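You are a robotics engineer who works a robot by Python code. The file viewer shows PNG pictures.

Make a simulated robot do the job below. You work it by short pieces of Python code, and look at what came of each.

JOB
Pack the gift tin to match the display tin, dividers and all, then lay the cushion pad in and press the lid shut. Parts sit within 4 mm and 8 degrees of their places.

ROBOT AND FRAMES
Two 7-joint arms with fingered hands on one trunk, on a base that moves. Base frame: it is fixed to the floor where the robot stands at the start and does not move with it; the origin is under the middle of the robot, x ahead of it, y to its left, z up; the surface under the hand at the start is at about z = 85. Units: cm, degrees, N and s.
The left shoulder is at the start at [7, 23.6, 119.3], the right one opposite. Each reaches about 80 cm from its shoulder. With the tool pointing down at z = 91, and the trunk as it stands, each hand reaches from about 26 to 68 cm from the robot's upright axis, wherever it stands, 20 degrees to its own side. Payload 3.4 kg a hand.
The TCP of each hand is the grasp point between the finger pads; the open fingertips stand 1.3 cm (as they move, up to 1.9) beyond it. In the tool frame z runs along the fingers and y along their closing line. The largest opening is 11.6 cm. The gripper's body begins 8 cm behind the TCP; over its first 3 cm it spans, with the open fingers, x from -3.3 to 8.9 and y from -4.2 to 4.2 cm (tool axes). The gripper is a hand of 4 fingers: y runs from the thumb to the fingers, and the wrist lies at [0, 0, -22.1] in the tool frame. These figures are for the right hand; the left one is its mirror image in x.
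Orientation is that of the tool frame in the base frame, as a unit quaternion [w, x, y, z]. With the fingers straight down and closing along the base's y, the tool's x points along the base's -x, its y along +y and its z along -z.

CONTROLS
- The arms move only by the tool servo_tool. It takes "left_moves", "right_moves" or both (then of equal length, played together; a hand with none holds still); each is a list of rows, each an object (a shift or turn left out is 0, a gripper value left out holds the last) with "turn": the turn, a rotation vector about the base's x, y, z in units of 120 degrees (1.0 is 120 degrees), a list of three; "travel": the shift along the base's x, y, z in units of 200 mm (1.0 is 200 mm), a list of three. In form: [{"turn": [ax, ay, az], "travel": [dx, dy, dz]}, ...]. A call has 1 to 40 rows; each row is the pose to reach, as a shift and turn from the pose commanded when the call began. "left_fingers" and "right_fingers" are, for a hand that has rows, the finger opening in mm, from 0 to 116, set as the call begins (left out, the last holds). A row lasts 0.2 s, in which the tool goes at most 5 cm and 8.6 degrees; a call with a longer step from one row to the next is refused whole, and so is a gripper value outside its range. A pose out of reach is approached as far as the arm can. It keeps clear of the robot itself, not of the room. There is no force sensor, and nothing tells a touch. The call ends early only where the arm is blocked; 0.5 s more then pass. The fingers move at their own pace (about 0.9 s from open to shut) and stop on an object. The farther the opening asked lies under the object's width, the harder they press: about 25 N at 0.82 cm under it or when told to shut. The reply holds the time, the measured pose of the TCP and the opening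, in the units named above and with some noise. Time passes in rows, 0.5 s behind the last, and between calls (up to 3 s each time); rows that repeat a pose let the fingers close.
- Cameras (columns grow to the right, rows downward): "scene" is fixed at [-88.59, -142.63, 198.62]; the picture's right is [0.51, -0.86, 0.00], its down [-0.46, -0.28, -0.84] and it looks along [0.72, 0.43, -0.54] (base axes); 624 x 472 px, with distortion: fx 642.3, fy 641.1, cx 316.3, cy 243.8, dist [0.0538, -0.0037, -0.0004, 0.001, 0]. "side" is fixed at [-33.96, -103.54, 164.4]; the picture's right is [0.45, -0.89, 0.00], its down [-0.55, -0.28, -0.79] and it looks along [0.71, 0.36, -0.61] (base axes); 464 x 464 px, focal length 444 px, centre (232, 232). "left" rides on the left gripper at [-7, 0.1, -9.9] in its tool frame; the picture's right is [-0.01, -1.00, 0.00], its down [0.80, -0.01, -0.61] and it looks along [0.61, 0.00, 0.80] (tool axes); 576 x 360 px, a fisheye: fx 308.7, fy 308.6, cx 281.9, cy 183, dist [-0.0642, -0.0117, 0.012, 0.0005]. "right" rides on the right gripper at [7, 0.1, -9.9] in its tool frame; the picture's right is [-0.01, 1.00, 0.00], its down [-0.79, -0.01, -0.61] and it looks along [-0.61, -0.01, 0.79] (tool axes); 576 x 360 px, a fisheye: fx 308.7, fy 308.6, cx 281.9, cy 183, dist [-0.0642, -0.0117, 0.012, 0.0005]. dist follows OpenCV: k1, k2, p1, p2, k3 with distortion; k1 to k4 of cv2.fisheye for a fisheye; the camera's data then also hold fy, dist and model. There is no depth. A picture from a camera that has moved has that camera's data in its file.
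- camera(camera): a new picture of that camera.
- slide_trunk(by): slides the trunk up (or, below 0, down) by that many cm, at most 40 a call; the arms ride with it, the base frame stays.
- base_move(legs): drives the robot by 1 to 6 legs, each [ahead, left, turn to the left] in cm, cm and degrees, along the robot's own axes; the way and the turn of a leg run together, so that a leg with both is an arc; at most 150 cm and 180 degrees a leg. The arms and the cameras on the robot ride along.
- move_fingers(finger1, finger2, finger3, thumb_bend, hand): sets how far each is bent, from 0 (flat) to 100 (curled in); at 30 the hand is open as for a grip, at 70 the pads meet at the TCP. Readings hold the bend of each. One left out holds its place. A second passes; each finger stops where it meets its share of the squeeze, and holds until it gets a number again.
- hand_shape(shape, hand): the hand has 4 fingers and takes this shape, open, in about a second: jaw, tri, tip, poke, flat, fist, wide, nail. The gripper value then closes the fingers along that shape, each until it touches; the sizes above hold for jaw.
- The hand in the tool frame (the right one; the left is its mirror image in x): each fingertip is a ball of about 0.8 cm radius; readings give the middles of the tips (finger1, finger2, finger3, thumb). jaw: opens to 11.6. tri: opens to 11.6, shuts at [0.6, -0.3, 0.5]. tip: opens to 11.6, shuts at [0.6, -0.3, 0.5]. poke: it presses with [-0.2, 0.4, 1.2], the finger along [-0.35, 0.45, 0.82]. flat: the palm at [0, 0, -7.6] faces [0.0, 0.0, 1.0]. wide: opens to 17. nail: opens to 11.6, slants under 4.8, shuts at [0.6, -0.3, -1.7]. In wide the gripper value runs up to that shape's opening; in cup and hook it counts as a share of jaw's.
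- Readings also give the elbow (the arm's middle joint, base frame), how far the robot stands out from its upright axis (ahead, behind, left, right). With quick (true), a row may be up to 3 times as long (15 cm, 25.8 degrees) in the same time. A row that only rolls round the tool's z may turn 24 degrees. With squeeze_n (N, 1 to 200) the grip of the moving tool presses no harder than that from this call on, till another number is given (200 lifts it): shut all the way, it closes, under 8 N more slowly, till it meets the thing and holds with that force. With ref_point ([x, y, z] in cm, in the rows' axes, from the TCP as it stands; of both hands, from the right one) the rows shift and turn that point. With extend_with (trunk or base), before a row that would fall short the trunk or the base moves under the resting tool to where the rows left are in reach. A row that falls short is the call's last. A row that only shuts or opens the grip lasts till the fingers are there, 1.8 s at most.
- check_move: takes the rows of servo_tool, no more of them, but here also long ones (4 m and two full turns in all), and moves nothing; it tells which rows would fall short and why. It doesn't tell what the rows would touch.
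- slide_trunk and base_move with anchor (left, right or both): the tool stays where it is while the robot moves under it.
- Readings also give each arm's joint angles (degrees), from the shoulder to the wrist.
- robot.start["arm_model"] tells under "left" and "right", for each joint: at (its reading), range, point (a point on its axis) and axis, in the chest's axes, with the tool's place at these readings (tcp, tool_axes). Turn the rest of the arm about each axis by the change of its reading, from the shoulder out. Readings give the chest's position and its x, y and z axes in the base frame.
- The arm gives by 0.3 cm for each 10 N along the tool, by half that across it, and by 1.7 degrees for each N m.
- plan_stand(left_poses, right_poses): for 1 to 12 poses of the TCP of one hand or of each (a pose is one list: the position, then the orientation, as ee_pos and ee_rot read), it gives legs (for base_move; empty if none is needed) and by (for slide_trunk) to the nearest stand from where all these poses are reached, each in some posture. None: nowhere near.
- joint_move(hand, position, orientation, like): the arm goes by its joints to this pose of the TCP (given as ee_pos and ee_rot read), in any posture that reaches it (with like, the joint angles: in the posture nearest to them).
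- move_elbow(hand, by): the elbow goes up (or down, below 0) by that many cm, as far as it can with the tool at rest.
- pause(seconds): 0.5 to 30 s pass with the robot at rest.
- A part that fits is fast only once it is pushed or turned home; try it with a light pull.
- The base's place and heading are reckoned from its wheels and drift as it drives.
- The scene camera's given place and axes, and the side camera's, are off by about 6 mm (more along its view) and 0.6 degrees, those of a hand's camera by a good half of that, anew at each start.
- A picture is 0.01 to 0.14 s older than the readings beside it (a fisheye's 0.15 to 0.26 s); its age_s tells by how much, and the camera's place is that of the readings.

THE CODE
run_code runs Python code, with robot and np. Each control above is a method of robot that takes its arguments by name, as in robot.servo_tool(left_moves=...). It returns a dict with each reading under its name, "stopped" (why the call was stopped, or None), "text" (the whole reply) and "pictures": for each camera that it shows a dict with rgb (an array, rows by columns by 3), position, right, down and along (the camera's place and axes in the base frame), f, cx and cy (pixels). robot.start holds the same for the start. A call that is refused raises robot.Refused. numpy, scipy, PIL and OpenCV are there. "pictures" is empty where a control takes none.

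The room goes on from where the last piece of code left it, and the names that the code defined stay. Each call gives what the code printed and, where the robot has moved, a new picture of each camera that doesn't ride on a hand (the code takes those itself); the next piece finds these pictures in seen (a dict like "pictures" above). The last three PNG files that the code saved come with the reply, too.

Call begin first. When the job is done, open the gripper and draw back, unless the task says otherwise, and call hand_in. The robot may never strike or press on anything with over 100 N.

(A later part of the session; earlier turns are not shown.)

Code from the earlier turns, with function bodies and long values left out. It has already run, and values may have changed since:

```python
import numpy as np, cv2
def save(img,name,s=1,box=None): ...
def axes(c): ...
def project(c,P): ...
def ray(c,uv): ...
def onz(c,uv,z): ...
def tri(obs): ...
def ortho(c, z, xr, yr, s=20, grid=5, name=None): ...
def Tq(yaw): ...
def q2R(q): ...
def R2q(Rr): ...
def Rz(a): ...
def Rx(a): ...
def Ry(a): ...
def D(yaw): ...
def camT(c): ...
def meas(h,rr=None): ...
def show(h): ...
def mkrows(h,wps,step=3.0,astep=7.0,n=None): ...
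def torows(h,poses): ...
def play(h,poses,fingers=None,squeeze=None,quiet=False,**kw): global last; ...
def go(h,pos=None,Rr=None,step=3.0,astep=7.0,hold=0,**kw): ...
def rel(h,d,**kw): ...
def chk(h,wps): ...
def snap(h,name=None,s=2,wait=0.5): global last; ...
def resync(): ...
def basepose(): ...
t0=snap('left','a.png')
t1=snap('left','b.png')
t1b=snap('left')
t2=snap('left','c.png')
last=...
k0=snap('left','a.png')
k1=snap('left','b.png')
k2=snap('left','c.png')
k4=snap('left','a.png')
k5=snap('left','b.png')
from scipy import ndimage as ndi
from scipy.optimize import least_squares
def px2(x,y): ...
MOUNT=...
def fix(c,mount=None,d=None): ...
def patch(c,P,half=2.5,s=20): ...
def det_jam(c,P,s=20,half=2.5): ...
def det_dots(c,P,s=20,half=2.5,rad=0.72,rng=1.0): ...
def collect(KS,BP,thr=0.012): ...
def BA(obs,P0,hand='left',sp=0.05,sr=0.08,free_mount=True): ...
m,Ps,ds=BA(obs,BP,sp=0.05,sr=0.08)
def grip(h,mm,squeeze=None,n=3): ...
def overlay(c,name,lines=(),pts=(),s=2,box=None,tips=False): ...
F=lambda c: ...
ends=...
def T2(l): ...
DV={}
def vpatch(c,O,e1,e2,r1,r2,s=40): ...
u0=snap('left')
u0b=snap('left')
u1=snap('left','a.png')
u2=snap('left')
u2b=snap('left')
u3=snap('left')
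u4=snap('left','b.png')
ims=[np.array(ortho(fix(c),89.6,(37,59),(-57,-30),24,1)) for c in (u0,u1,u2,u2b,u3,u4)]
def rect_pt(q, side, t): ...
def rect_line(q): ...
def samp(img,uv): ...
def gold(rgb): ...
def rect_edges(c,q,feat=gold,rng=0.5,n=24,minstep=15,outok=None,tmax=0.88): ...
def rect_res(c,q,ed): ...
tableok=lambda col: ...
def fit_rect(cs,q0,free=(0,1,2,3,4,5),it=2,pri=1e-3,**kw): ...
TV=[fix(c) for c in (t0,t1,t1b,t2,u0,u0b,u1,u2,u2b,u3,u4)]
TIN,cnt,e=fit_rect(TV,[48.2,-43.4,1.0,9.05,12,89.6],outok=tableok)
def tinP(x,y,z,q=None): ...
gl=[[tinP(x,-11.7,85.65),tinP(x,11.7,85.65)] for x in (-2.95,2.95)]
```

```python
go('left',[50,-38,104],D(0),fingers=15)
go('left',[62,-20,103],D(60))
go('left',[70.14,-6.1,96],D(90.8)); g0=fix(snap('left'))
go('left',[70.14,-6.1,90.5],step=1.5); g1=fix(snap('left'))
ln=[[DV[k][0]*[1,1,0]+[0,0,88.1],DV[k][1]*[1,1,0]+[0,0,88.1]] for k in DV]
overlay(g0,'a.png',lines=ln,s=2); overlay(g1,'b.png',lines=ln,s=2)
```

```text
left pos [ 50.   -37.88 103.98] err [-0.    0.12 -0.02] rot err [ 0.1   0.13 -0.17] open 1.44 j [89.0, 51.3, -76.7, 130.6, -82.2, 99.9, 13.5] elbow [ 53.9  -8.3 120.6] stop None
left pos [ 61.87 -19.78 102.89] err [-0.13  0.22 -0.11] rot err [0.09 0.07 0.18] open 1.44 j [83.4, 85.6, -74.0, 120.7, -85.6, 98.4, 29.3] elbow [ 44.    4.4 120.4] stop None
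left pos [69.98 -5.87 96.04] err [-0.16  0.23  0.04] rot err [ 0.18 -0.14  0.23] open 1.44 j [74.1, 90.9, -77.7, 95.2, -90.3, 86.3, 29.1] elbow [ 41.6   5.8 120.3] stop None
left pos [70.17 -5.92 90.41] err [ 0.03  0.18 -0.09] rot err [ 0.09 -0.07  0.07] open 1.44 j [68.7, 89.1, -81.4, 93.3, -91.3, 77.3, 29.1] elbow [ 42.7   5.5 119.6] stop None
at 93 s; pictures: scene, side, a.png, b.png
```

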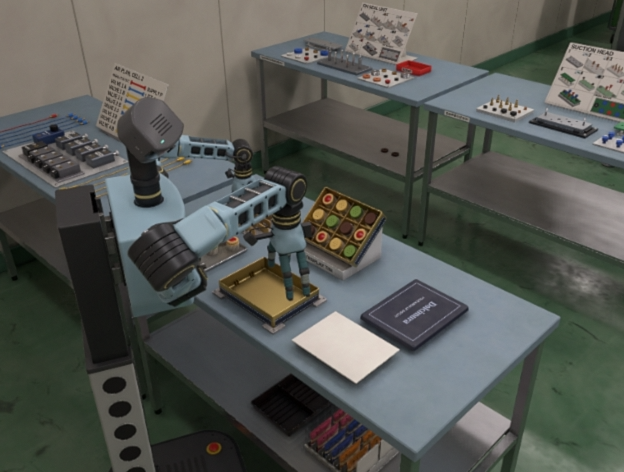

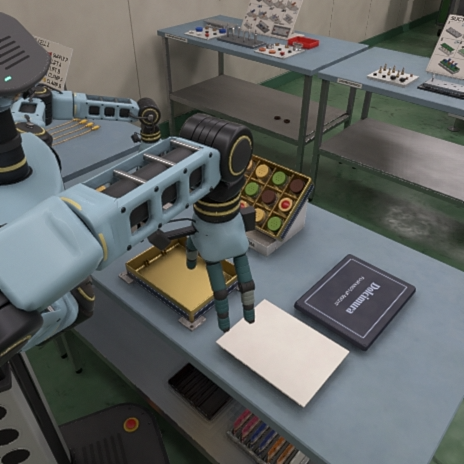

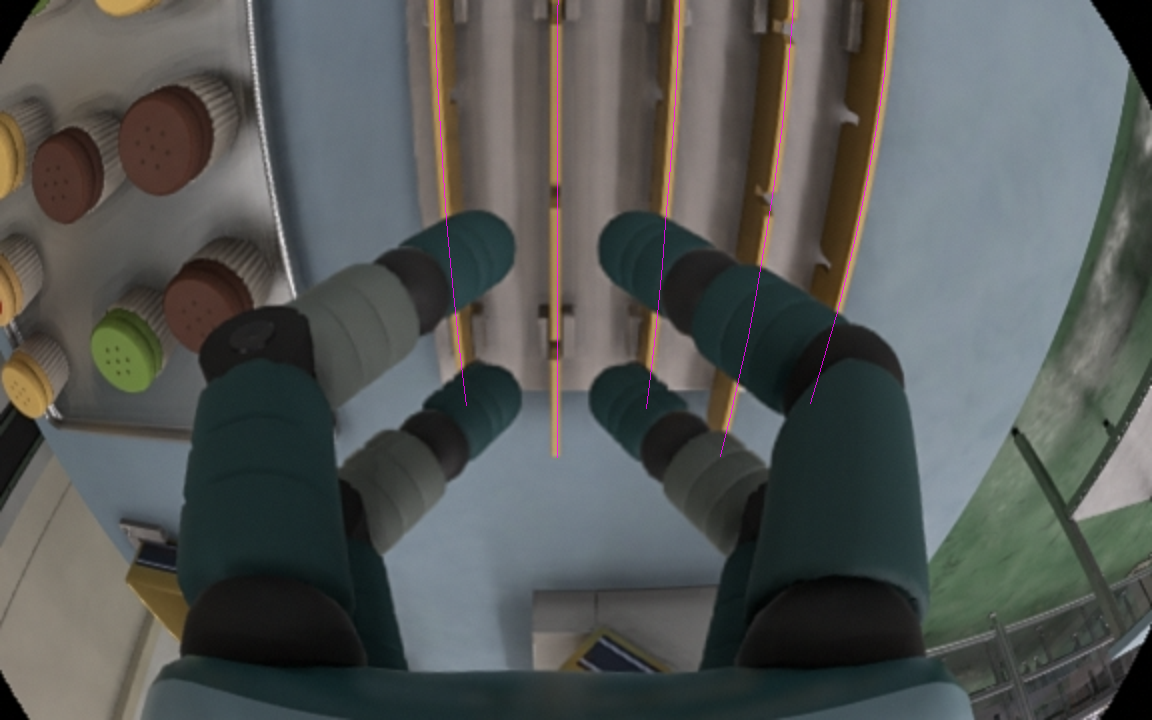

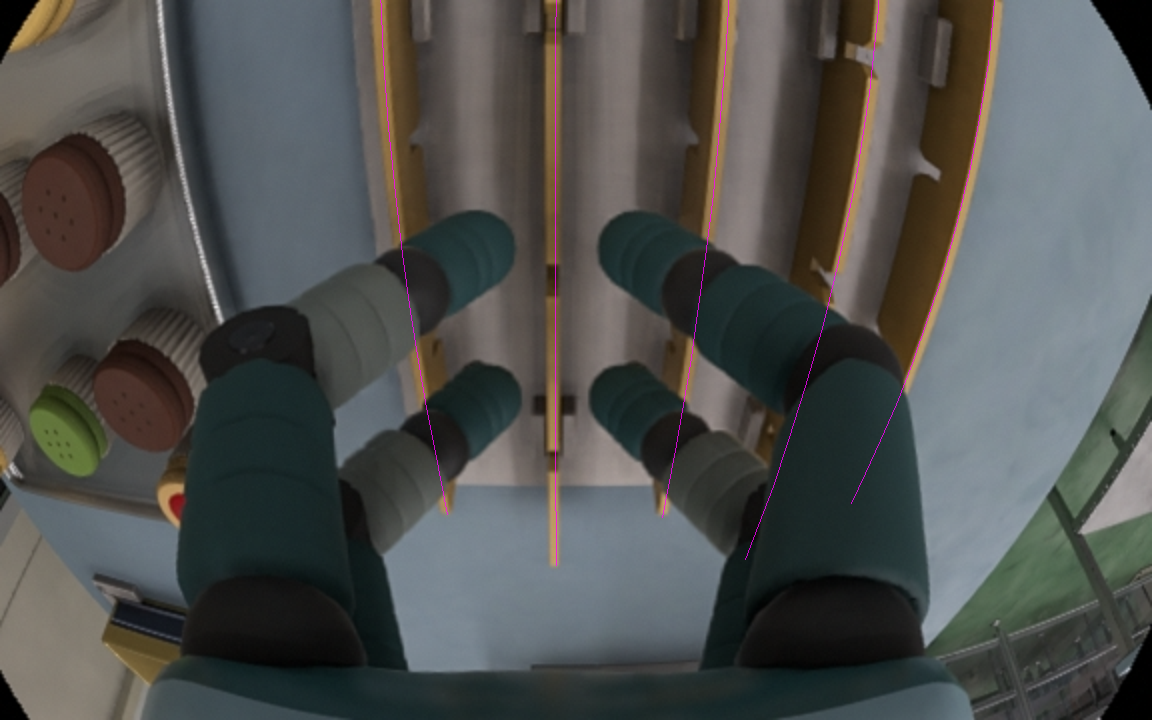

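```python
for c,ys in ((g0,(186,208,341,358,457)),(g1,(265,296,452,566))):
    print([onz(c,px2(554,y),88.1)[:2] for y in ys])
print(tri([(g0,px2(555,186)),(g1,px2(553,265))]),tri([(g0,px2(555,457)),(g1,px2(554,566))]))
go('left',[70.1,-6.1,87.8],step=0.8); g2=fix(snap('left'))
grip('left',0,squeeze=12,n=5); g3=fix(snap('left','a.png')); print(last['left_fingertips'])
rel('left',[0,0,1.6],step=0.4); rel('left',[0,0,6],step=1.5); g4=fix(snap('left','b.png')); print(last['left_fingertips'])
```

```text
[array([70.032, -5.754]), array([70.042, -6.509]), array([ 70.102, -11.629]), array([ 70.11 , -12.383]), array([ 70.159, -17.522])]
[array([70.104, -5.662]), array([70.114, -6.494]), array([ 70.165, -11.683]), array([ 70.212, -17.588])]
(array([70.068, -5.974, 87.509]), [array([0.1, 0. ]), array([-0.2, -0. ])]) (array([ 70.206, -17.369,  88.248]), [array([0.1, 0. ]), array([-0.1, -0. ])])
left pos [69.94 -6.04 87.85] err [-0.16  0.06  0.05] rot err [ 0.25 -0.05  0.07] open 1.44 j [66.0, 87.6, -83.0, 91.8, -91.7, 73.0, 29.1] elbow [ 43.2   5.1 119.2] stop None
left pos [69.91 -6.01 87.8 ] err [-0.19  0.09  0.  ] rot err [ 0.18 -0.14  0.23] open 0.01 j [65.9, 87.7, -83.1, 91.8, -91.8, 72.9, 29.1] elbow [ 43.2   5.1 119.2] stop None
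[[-1.84, 0.67, 0.4], [1.82, 0.62, 0.4], [1.85, -0.61, 0.47], [-1.99, -0.71, 0.39]]
left pos [70.08 -5.96 89.49] err [-0.02  0.14  0.09] rot err [ 0.02 -0.16  0.07] open 0.01 j [67.0, 88.7, -81.6, 92.9, -91.5, 75.4, 29.2] elbow [ 42.6   5.1 119.2] stop None
left pos [70.04 -5.87 95.43] err [-0.06  0.23  0.03] rot err [ 0.18 -0.14  0.07] open 0.01 j [71.0, 90.9, -75.7, 95.2, -90.4, 85.2, 29.1] elbow [ 41.9   6.1 120.1] stop None
[[-1.84, 0.67, 0.4], [1.82, 0.62, 0.4], [1.85, -0.61, 0.47], [-1.99, -0.71, 0.39]]
at 100 s; pictures: scene, side, a.png, b.png
```

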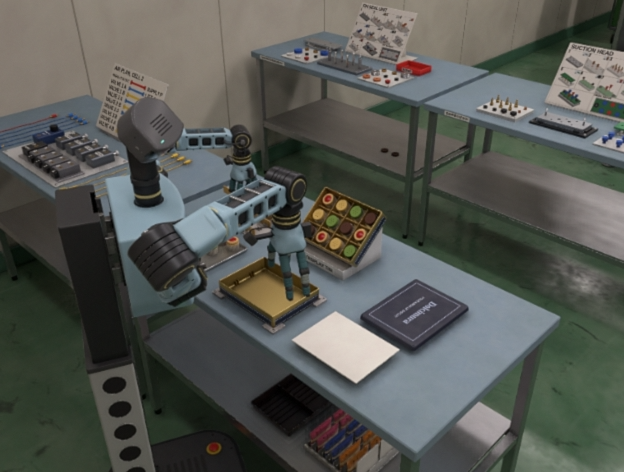

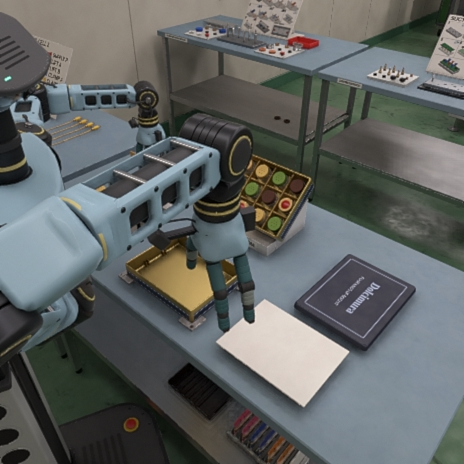

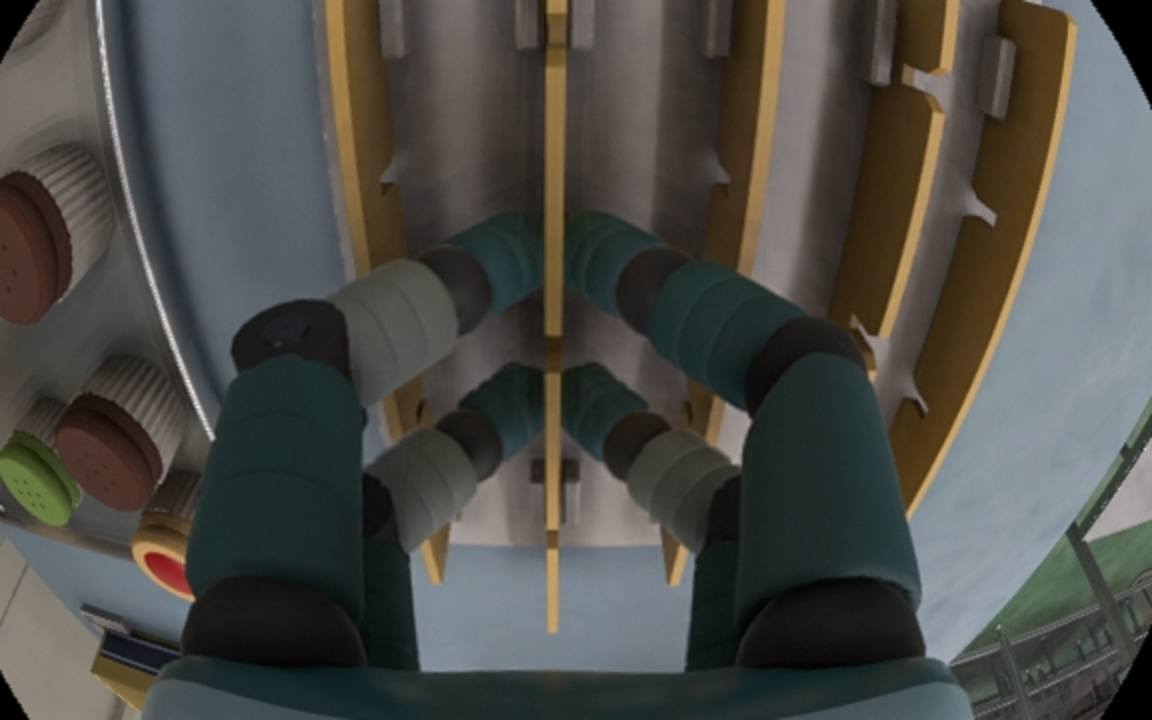

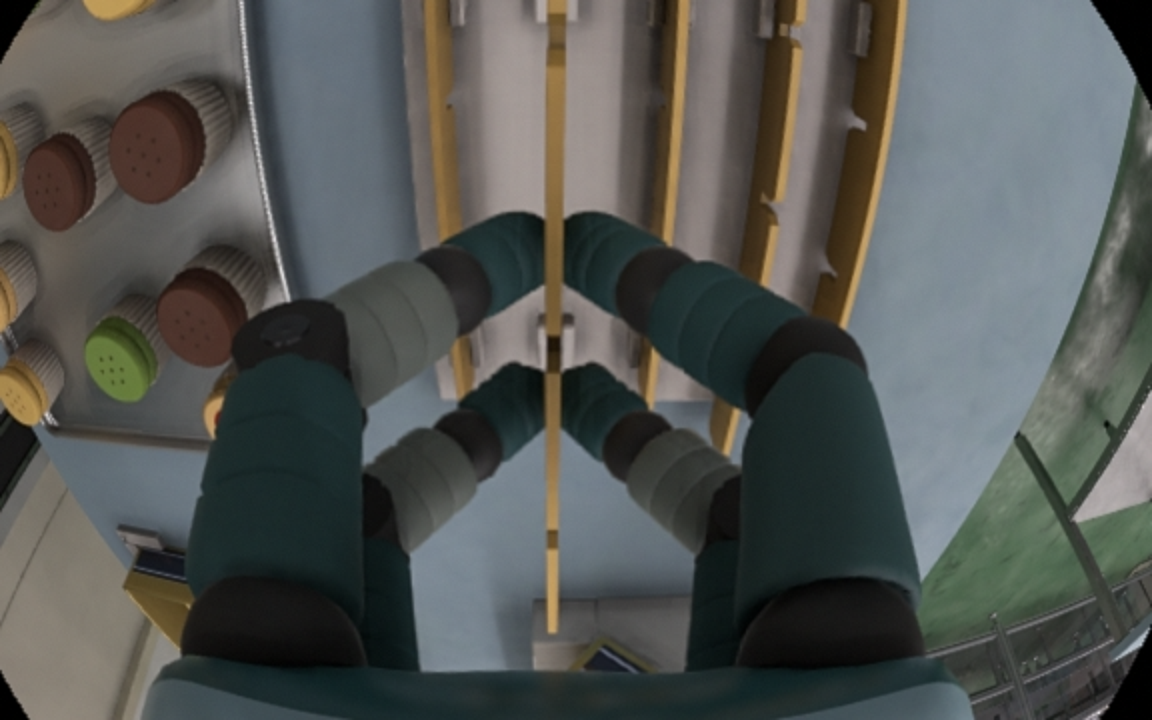

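```python
def toolcam(c):
    c2=dict(c); mp,mR=MOUNT[c['hand']]; M=mR.as_matrix(); c2['position']=mp; c2['right'],c2['down'],c2['along']=M[:,0],M[:,1],M[:,2]; return c2
def held_line(c,zt=-0.3,xs=None):
    tc=toolcam(c); img=ndi.spline_filter(gold(c['rgb'])); out=[]
    for x in (xs if xs is not None else np.r_[np.arange(-5,-0.6,0.5),np.arange(0.8,5.3,0.5),np.arange(6.6,11,0.5)]):
        ys=np.arange(-0.6,0.6,0.01); P=np.stack([np.full_like(ys,x),ys,np.full_like(ys,zt)],-1)
        pr=samp(img,project(tc,P)); g=ndi.gaussian_filter1d(pr,2,order=1); a,b=ys[np.argmax(g)],ys[np.argmin(g)]
        if 0.15<b-a<0.5: out.append((x,(a+b)/2,b-a))
    out=np.array(out); k=np.polyfit(out[:,0],out[:,1],1)
    print('held: y0 %.3f yaw %.2f deg width %.2f n %d rms %.3f'%(k[1],np.degrees(k[0]),np.median(out[:,2]),len(out),np.std(out[:,1]-np.polyval(k,out[:,0]))))
    return k
kk=held_line(g4)
print([onz(toolcam(g4),px2(554,y),-0.3)[:2] for y in (13,50,337,373,531,632)])
go('left',[70.1,-8,100]); go('left',[58,-28,101],D(91)); go('left',tinP(2.95,0,97),D(90.94)); h0=fix(snap('left'))
go('left',tinP(2.95,0,92.6),step=1.5); h1=fix(snap('left'))
print(fit_rect([h0],TIN,free=(0,1,2),outok=tableok),fit_rect([h1],TIN,free=(0,1,2),outok=tableok)); held_line(h1)
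overlay(h1,'a.png',lines=[rect_line(TIN)]+gl,s=2); overlay(h1,'b.png',s=8,box=(220,210,340,340))
```

```text
held: y0 0.020 yaw 0.57 deg width 0.31 n 27 rms 0.005
[array([-6.433, -0.005]), array([-5.796, -0.007]), array([-0.285, -0.003]), array([ 0.598, -0.   ]), array([5.829, 0.028]), array([11.646,  0.068])]
left pos [70.06 -7.8  99.93] err [-0.04  0.2  -0.07] rot err [ 0.18 -0.14  0.07] open 0.01 j [74.3, 89.4, -70.9, 97.0, -90.0, 93.4, 32.3] elbow [ 42.3   5.6 120.2] stop None
left pos [ 57.82 -27.86 101.16] err [-0.18  0.14  0.16] rot err [ 0.09 -0.07 -0.13] open 0.01 j [77.0, 73.5, -70.7, 127.4, -88.8, 97.7, 78.1] elbow [ 48.1   0.9 119.3] stop None
left pos [ 51.21 -43.05  97.28] err [0.04 0.26 0.28] rot err [ 0.09 -0.07 -0.07] open 0.01 j [78.4, 40.3, -79.9, 121.0, -96.3, 96.8, 104.2] elbow [ 55.3 -13.  116.2] stop None
left pos [ 51.07 -43.19  92.71] err [-0.1   0.12  0.11] rot err [ 0.32  0.04 -0.07] open 0.01 j [74.0, 40.5, -83.8, 119.9, -102.7, 92.4, 103.3] elbow [ 54.5 -12.8 114.3] stop None
(array([ 48.174, -43.101,   0.579,   9.08 ,  12.024,  89.601]), [[13, 0, 14, 7]], np.float64(0.05012949122823329)) (array([ 48.2  , -43.251,   0.878,   9.08 ,  12.024,  89.601]), [[9, 0, 16, 15]], np.float64(0.02012038851014175))
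held: y0 0.007 yaw 0.50 deg width 0.32 n 24 rms 0.009
at 108 s; pictures: scene, side, a.png, b.png
```

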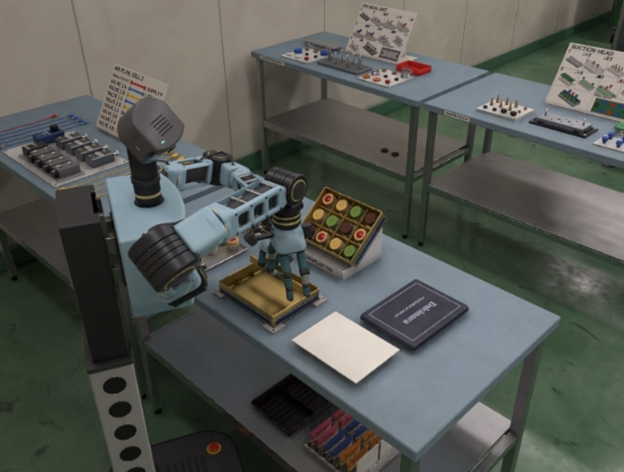

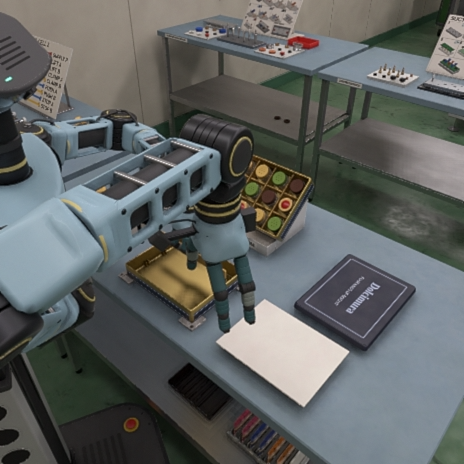

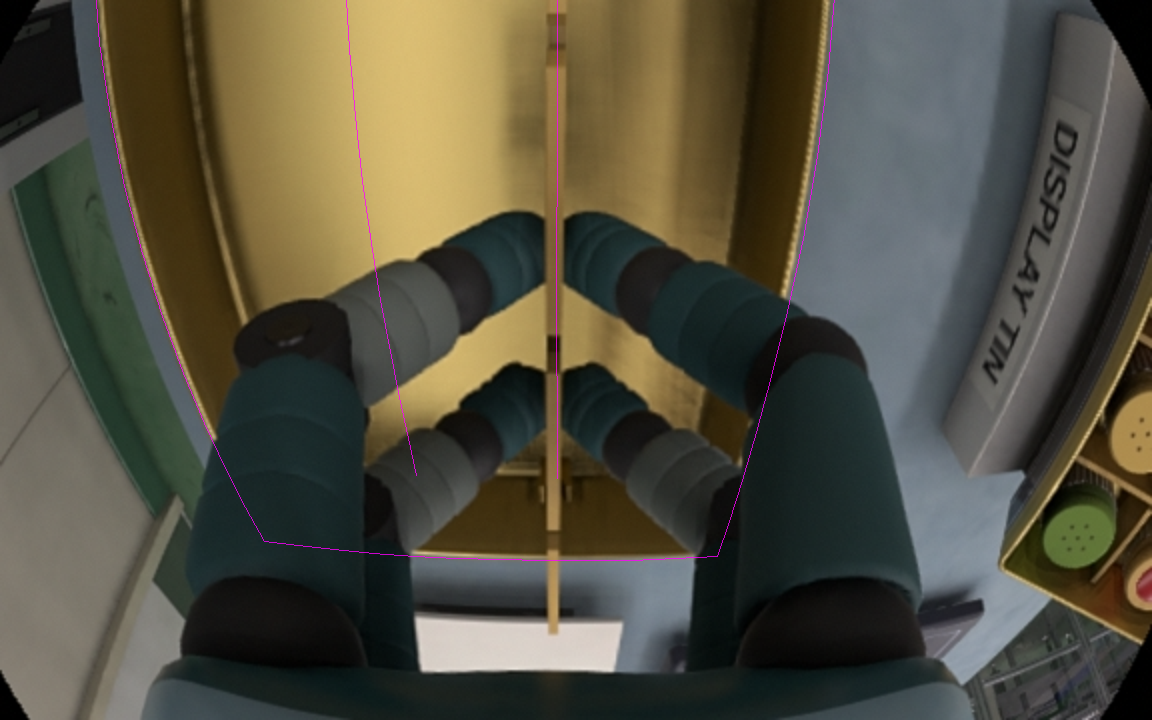

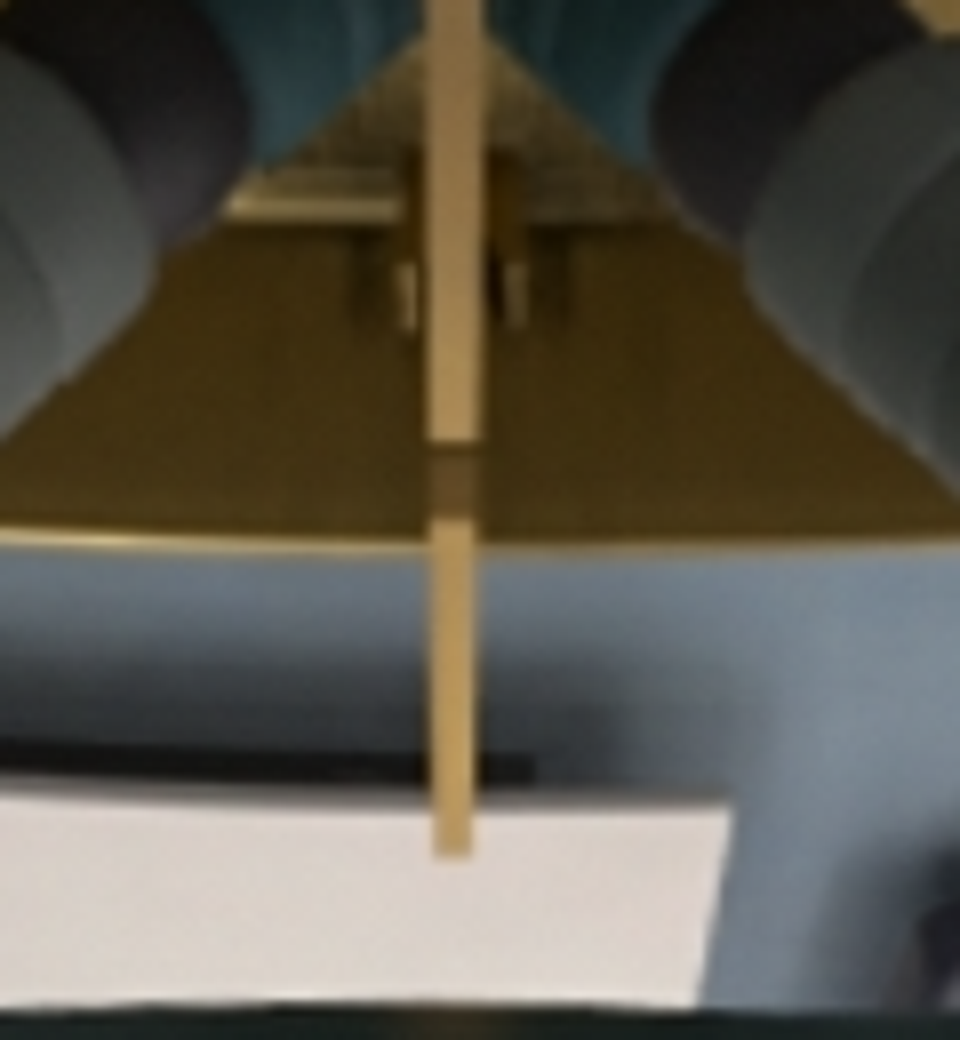

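```python
def topprof(c,z,u0,slope,vs=np.arange(-19,7,0.02)):
    P=np.stack([u0+slope*(vs+6.1),vs,np.full_like(vs,z)],-1); uv=project(c,P)
    pr=samp(ndi.spline_filter(c['rgb'][...,0].astype(float)),uv); pr[(uv[:,1]<1)|(uv[:,1]>330)]=np.nan
    return vs,pr
import matplotlib; matplotlib.use('Agg'); import matplotlib.pyplot as plt
fig,ax=plt.subplots(7,1,figsize=(15,12),sharex=True)
for a,(nm,c,du) in zip(ax,[('k4',F(k4),0),('k5',F(k5),0),('k1',F(k1),0),('k2',F(k2),0),('g0',g0,-0.08),('g1',g1,-0.03),('g2',g2,-0.05)]):
    vs,pr=topprof(c,88.2,70.14+du,-0.0135); a.plot(vs,pr); a.set_ylabel(nm); a.set_xticks(np.arange(-19,7,1)); a.grid()
plt.tight_layout(); plt.savefig('a.png',dpi=90); plt.close()
overlay(g2,'b.png',s=4,box=(200,0,360,340))
```

```text
Traceback (most recent call last):
  File "code22", line 6, in <module>
    import matplotlib; matplotlib.use('Agg'); import matplotlib.pyplot as plt
    ^^^^^^^^^^^^^^^^^
ModuleNotFoundError: No module named 'matplotlib'
at 108 s; pictures: none, as the robot has not moved
```

```python
ims=[np.array(ortho(c,88.2,(69,71.4),(-19,7),56,1)) for c in (F(k4),F(k5),F(k1),F(k2),g0,g1,g2,g3)]
save(np.vstack(ims),'a.png')
```

```text
at 108 s; pictures: a.png
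```

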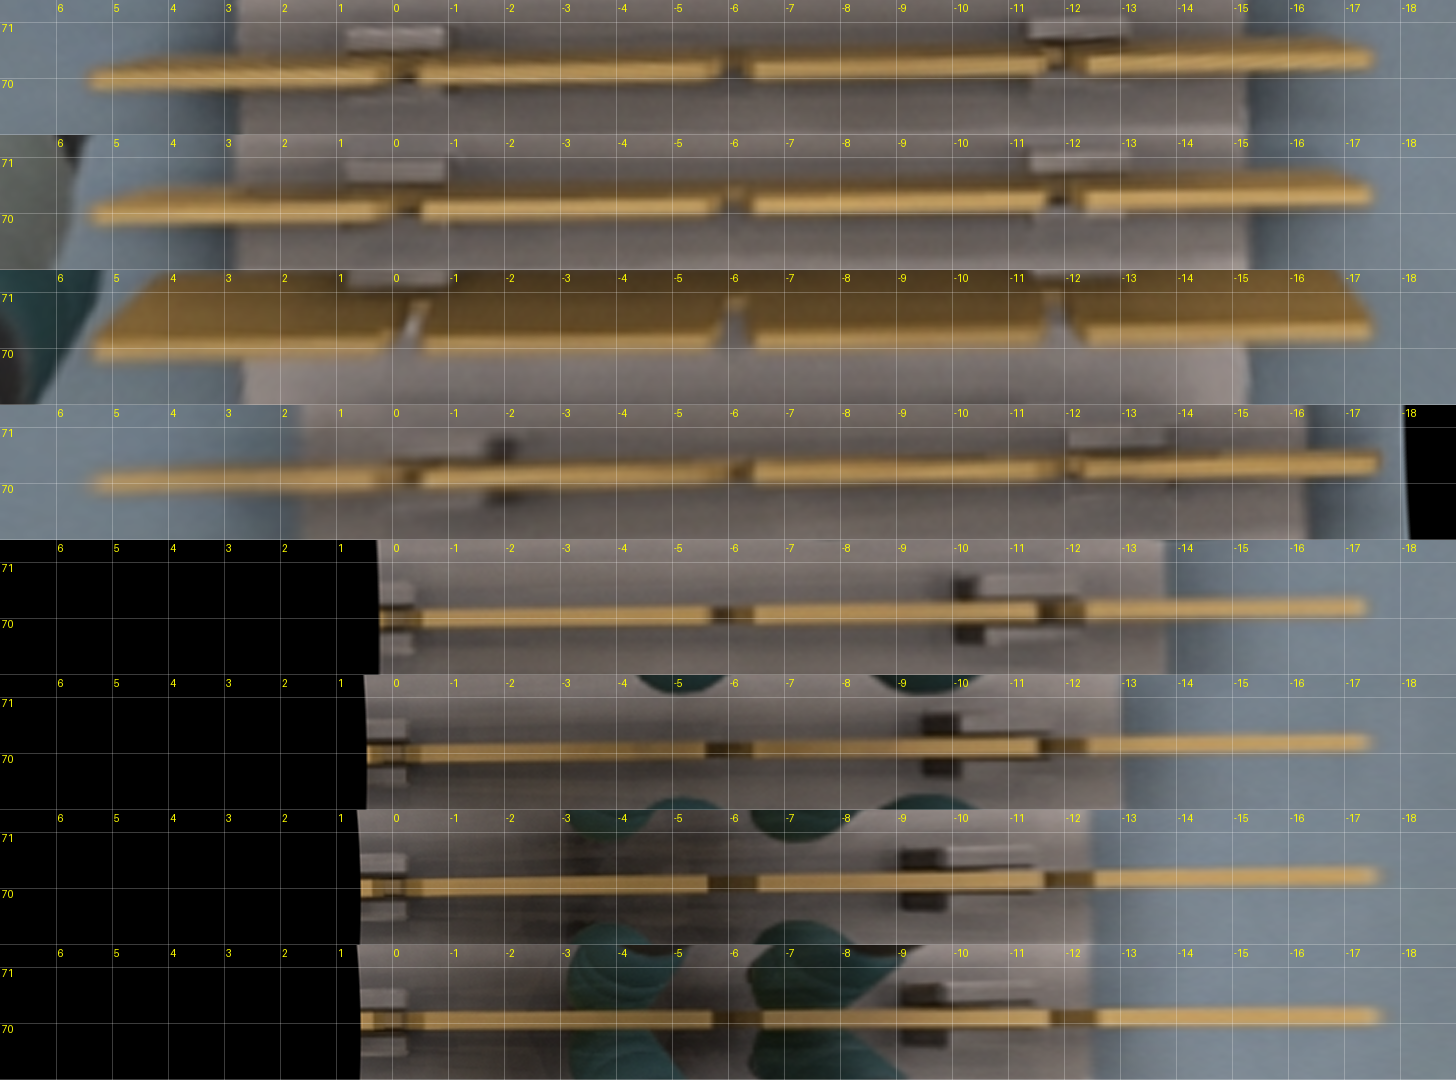

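```python
def strip(c,name=None):
    return np.array(overlay(c,name,s=3,box=(237,0,317,340)))
go('left',tinP(2.95,0.03,92.6),D(91.4))
go('left',tinP(2.95,0.03,91.2),step=0.3); h2=fix(snap('left'))
go('left',tinP(2.95,0.03,89.3),step=0.4); h3=fix(snap('left'))
for c in (h2,h3): held_line(c); print(fit_rect([c],TIN,free=(0,1,2),outok=tableok))
save(np.hstack([strip(c) for c in (g4,h1,h2,h3)]),'a.png'); overlay(h3,'b.png',s=2)
```

```text
left pos [ 51.06 -43.21  92.67] err [-0.11  0.07  0.07] rot err [ 0.23  0.11 -0.05] open 0.01 j [73.9, 40.4, -83.8, 119.9, -102.7, 92.4, 103.7] elbow [ 54.5 -12.8 114.3] stop None
left pos [ 51.14 -43.08  91.29] err [-0.03  0.2   0.09] rot err [ 0.32  0.05 -0.05] open 0.01 j [72.5, 40.5, -85.0, 119.5, -104.7, 91.0, 103.5] elbow [ 54.9 -13.2 113.7] stop None
left pos [ 51.04 -43.04  89.4 ] err [-0.13  0.24  0.1 ] rot err [ 0.32  0.05 -0.05] open 0.01 j [70.8, 40.1, -86.5, 118.3, -107.1, 89.2, 103.2] elbow [ 54.6 -13.  113. ] stop None
held: y0 0.010 yaw 0.47 deg width 0.33 n 24 rms 0.005
(array([ 48.204, -43.371,   0.678,   9.08 ,  12.024,  89.601]), [[8, 0, 18, 14]], np.float64(0.019994346868726254))
held: y0 0.011 yaw 0.48 deg width 0.34 n 24 rms 0.009
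(array([ 48.151, -43.199,   0.867,   9.08 ,  12.024,  89.601]), [[8, 0, 0, 5]], np.float64(0.001474868317605349))
at 112 s; pictures: scene, side, a.png, b.png
```

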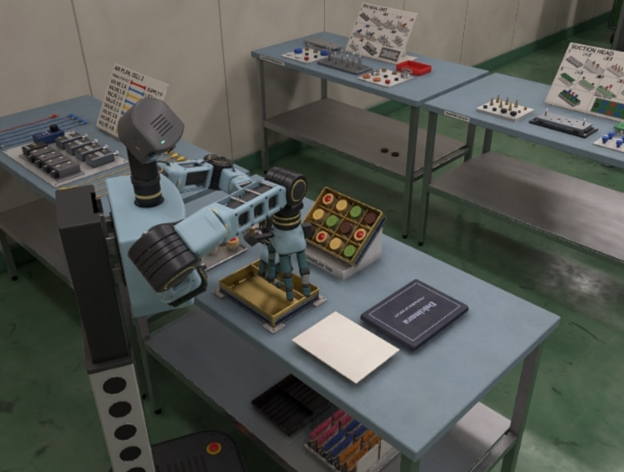

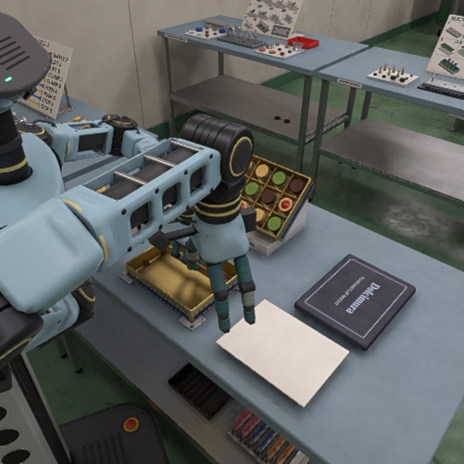

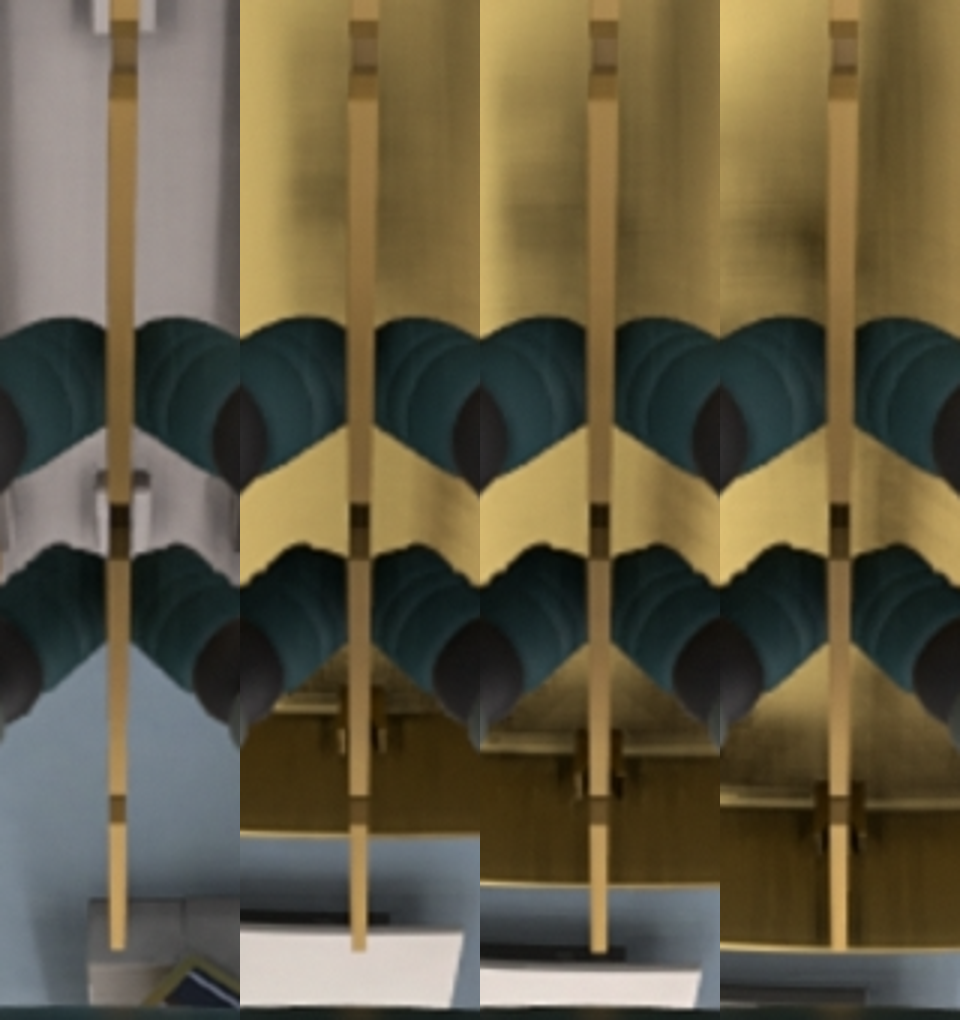

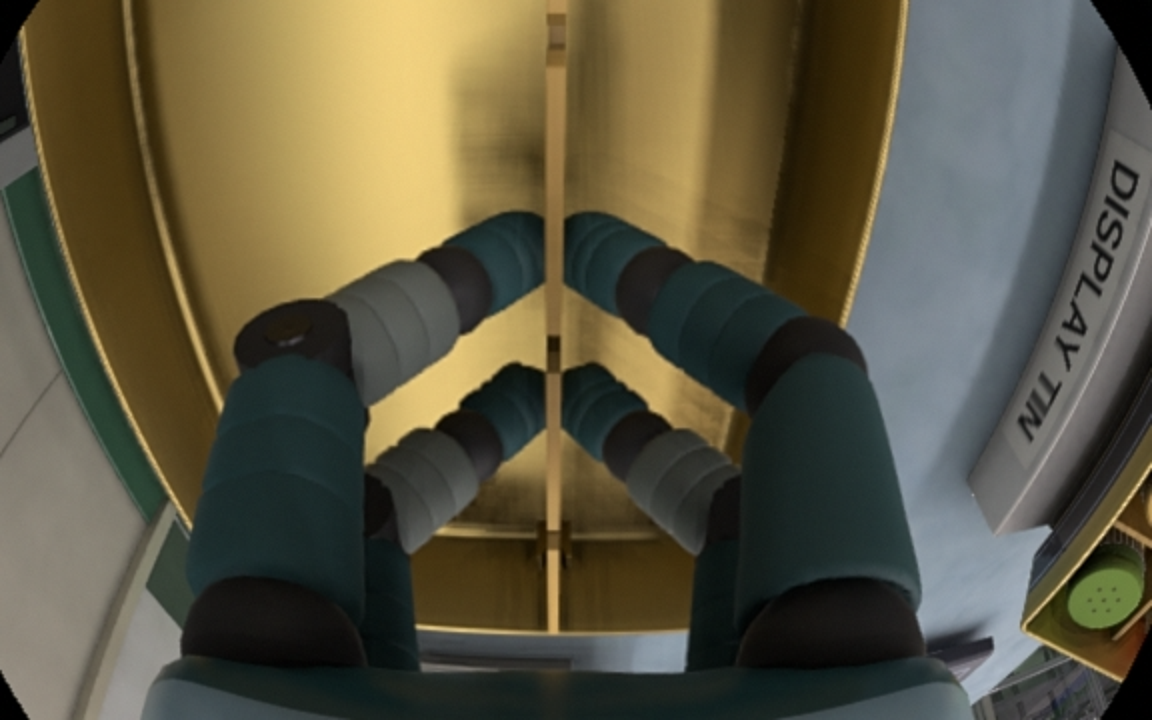

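```python
go('left',tinP(2.95,0.03,88.3),step=0.25); h4=fix(snap('left'))
go('left',tinP(2.95,0.03,87.7),step=0.2); h5=fix(snap('left'))
go('left',tinP(2.95,0.03,87.45),step=0.15); h6=fix(snap('left'))
for c in (h4,h5,h6): held_line(c); print(c['tips'].ravel())
save(np.hstack([strip(c) for c in (h3,h4,h5,h6)]),'a.png')
```

```text
left pos [ 51.2  -43.05  88.5 ] err [0.02 0.23 0.2 ] rot err [ 0.32  0.05 -0.05] open 0.01 j [69.8, 40.1, -87.3, 117.8, -108.4, 88.1, 102.9] elbow [ 54.3 -12.8 112.5] stop None
left pos [ 51.01 -43.21  87.77] err [-0.16  0.07  0.07] rot err [ 0.32  0.05 -0.05] open 0.01 j [69.2, 39.9, -87.8, 117.3, -109.3, 87.5, 102.8] elbow [ 54.5 -12.9 112.4] stop None
left pos [ 51.22 -43.12  87.49] err [0.04 0.16 0.04] rot err [ 0.32  0.05 -0.05] open 0.01 j [69.0, 40.0, -87.9, 117.1, -109.5, 87.3, 102.6] elbow [ 54.3 -12.9 112.2] stop None
held: y0 -0.000 yaw 0.60 deg width 0.33 n 23 rms 0.006
[-1.84  0.67  0.4   1.82  0.62  0.4   1.85 -0.61  0.47 -1.87 -0.71  0.41]
held: y0 -0.002 yaw 0.59 deg width 0.33 n 23 rms 0.005
[-1.84  0.67  0.4   1.82  0.62  0.4   1.85 -0.61  0.47 -1.87 -0.71  0.41]
held: y0 -0.001 yaw 0.60 deg width 0.33 n 24 rms 0.007
[-1.84  0.67  0.4   1.82  0.62  0.4   1.85 -0.61  0.47 -1.87 -0.71  0.41]
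at 117 s; pictures: scene, side, a.png
```

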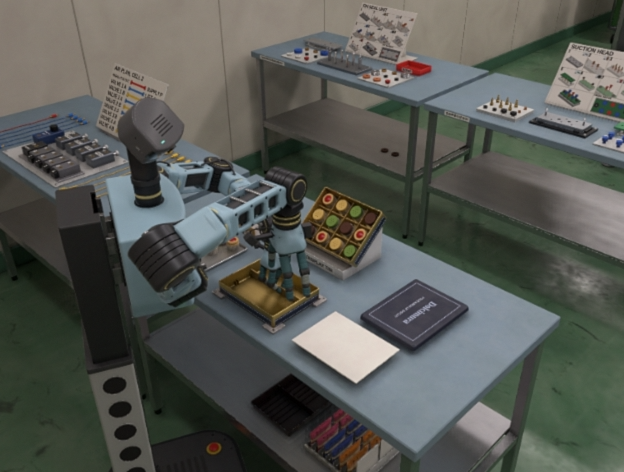

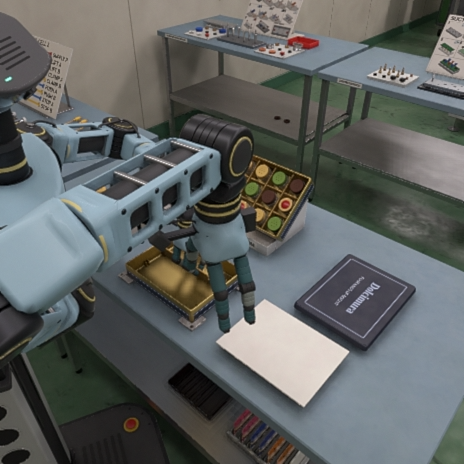

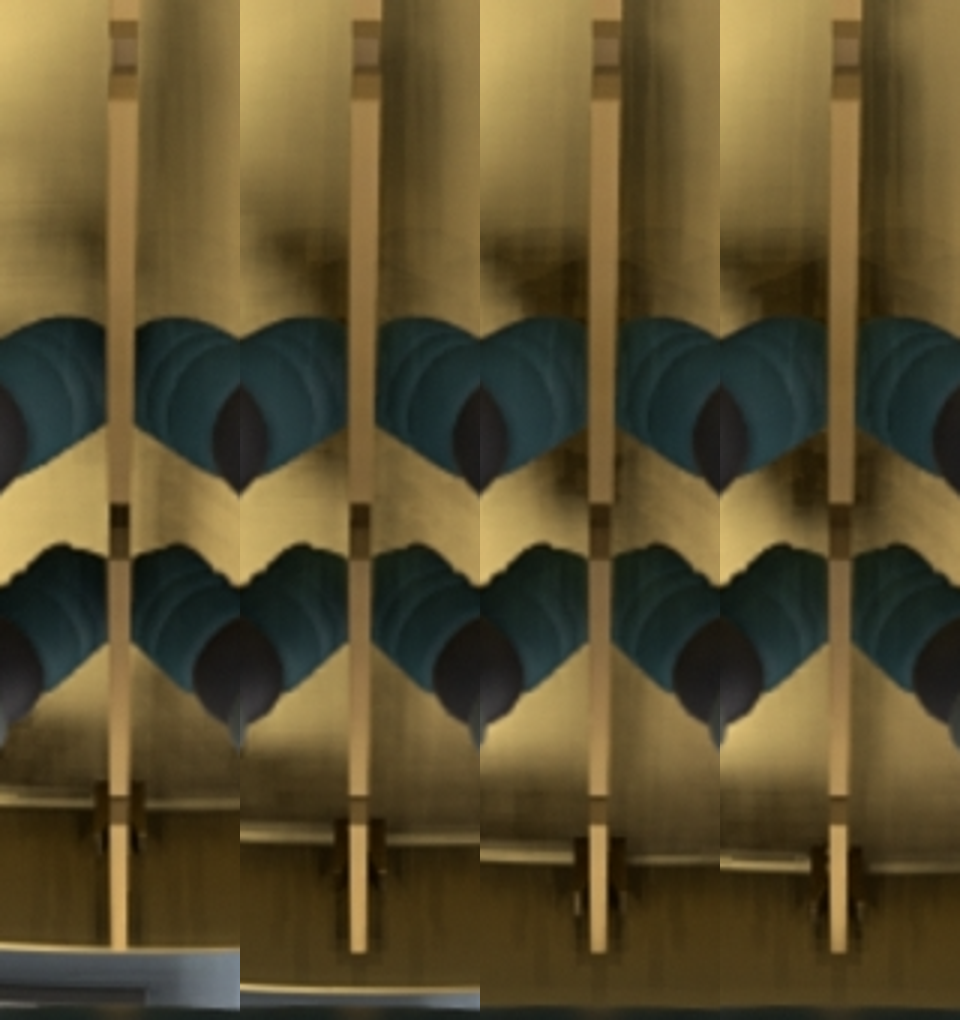

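```python
def shift_est(a,b,box):
    x0,y0,x1,y1=box
    A=cv2.cvtColor(a['rgb'],cv2.COLOR_RGB2GRAY).astype(np.float32); B=cv2.cvtColor(b['rgb'],cv2.COLOR_RGB2GRAY).astype(np.float32)
    M=np.array([[1,0,x0],[0,1,y0]],np.float32)
    try: _,M=cv2.findTransformECC(A[y0:y1,x0:x1],B,M,cv2.MOTION_TRANSLATION,(3,100,1e-5),None,3)
    except cv2.error: return None
    return np.round(M[:,2]-[x0,y0],2)
prev=h6; print(shift_est(h5,h6,(500,210,570,320)),shift_est(h5,h6,(290,275,340,300)))
for z in (87.3,87.15,87.0):
    go('left',tinP(2.95,0.03,z),step=0.15); c=fix(snap('left'))
    print(z,'scene',shift_est(prev,c,(500,210,570,320)),shift_est(prev,c,(290,275,340,300)),'div',shift_est(prev,c,(272,160,282,195)),shift_est(prev,c,(270,305,283,325))); prev=c
h7=c; save(np.hstack([strip(c) for c in (h5,h6,h7)]),'a.png')
```

```text
[0.41 2.63] [-0.33  2.63]
left pos [ 51.2  -43.15  87.44] err [0.03 0.13 0.14] rot err [ 0.32  0.05 -0.05] open 0.01 j [68.9, 39.9, -88.0, 117.0, -109.6, 87.2, 102.6] elbow [ 54.1 -12.9 112.1] stop None
87.3 scene [0.27 0.28] [0.36 0.34] div [0.06 0.13] [0.06 0.48]
left pos [ 51.14 -43.16  87.39] err [-0.03  0.12  0.24] rot err [ 0.16  0.02 -0.05] open 0.01 j [68.9, 39.9, -88.0, 117.0, -109.7, 87.1, 102.5] elbow [ 54.1 -12.9 112.1] stop None
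87.15 scene [0.22 0.02] [-0.67  0.29] div [0.04 0.24] [0.05 0.12]
left pos [ 51.14 -43.18  87.37] err [-0.04  0.1   0.37] rot err [ 0.16  0.02 -0.05] open 0.01 j [68.9, 39.9, -88.0, 116.9, -109.7, 87.1, 102.5] elbow [ 54.1 -12.6 111.9] stop None
87.0 scene [ 0.14 -0.  ] [-0.87 -0.03] div [0.15 0.12] [0.05 0.34]
at 120 s; pictures: scene, side, a.png
```

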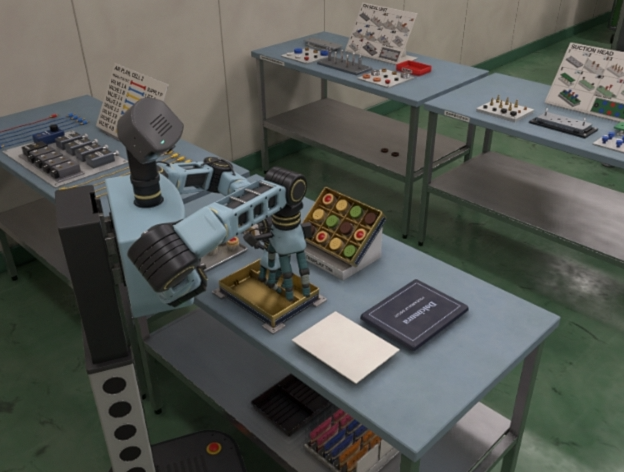

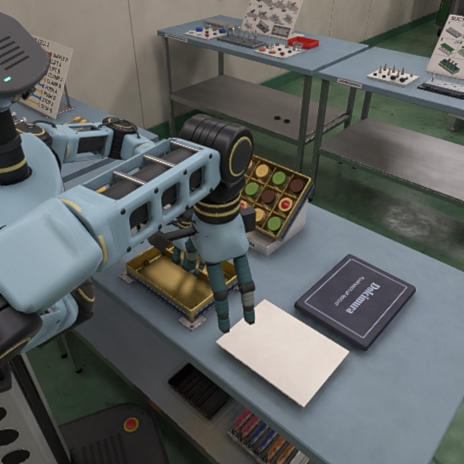

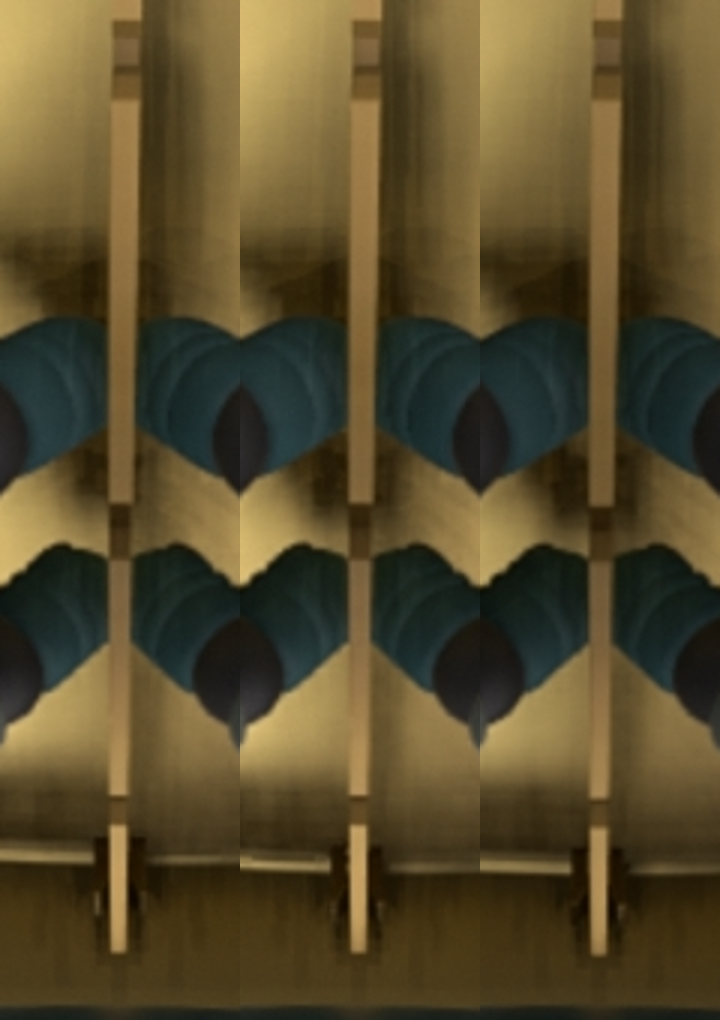

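```python
go('left',tinP(2.95,0.03,87.35),step=0.3)
grip('left',15,n=4)
rel('left',[0,0,4],step=1.0); go('left',tinP(0,6,101),D(91)); v0=fix(snap('left'))
def divlines(z=87.85):
    return [[tinP(x,-11.47,z),tinP(x,11.47,z)] for x in (-2.95,2.95)]+[[tinP(-8.55,y,z),tinP(8.55,y,z)] for y in (-5.9,0,5.9)]
overlay(v0,'a.png',lines=divlines()[1:2],s=2)
go('left',[62,-22,102],D(91)); go('left',[77.1,-5.97,98],D(91.3)); go('left',[77.1,-5.97,90.5],step=1.5); g1=fix(snap('left'))
save(np.vstack([np.array(ortho(c,88.25,(76,78.4),(-19,7),56,1)) for c in (F(k5),F(k1),F(k2),g1)]),'b.png'); overlay(g1,'c.png')
```

```text
left pos [ 51.13 -43.18  87.39] err [-0.04  0.1   0.04] rot err [ 0.32  0.05 -0.05] open 0.01 j [68.9, 39.8, -88.0, 116.9, -109.6, 87.2, 102.5] elbow [ 54.1 -12.8 112.3] stop None
left pos [ 51.12 -43.18  87.34] err [-0.05  0.1  -0.01] rot err [ 0.32  0.05 -0.05] open 1.57 j [68.8, 39.8, -88.0, 117.0, -109.7, 87.2, 102.6] elbow [ 54.1 -12.8 112.3] stop None
left pos [ 51.09 -43.02  91.49] err [-0.09  0.26  0.14] rot err [ 0.16  0.02 -0.05] open 1.57 j [72.2, 40.4, -84.4, 119.5, -104.7, 91.5, 103.5] elbow [ 54.4 -12.5 113.5] stop None
left pos [ 47.99 -36.96 101.01] err [-0.13  0.4   0.01] rot err [0.07 0.09 0.03] open 1.57 j [80.0, 52.5, -74.2, 135.9, -88.6, 99.8, 107.4] elbow [ 53.7  -7.2 117.8] stop None
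left pos [ 61.88 -21.76 102.04] err [-0.12  0.24  0.04] rot err [0.21 0.27 0.03] open 1.57 j [76.0, 81.9, -68.4, 120.7, -87.7, 97.8, 63.4] elbow [ 45.2   3.5 120.1] stop None
left pos [76.91 -5.82 97.95] err [-0.19  0.15 -0.05] rot err [-0.11  0.23  0.05] open 1.57 j [72.1, 75.9, -67.8, 72.6, -95.3, 93.2, 20.9] elbow [ 47.3   1.4 118.7] stop None
left pos [77.01 -5.83 90.52] err [-0.09  0.14  0.02] rot err [-0.02  0.16  0.05] open 1.57 j [64.0, 74.2, -70.5, 70.3, -94.6, 82.4, 20.4] elbow [ 47.3   1.3 117. ] stop None
at 132 s; pictures: scene, side, a.png, b.png, c.png
```

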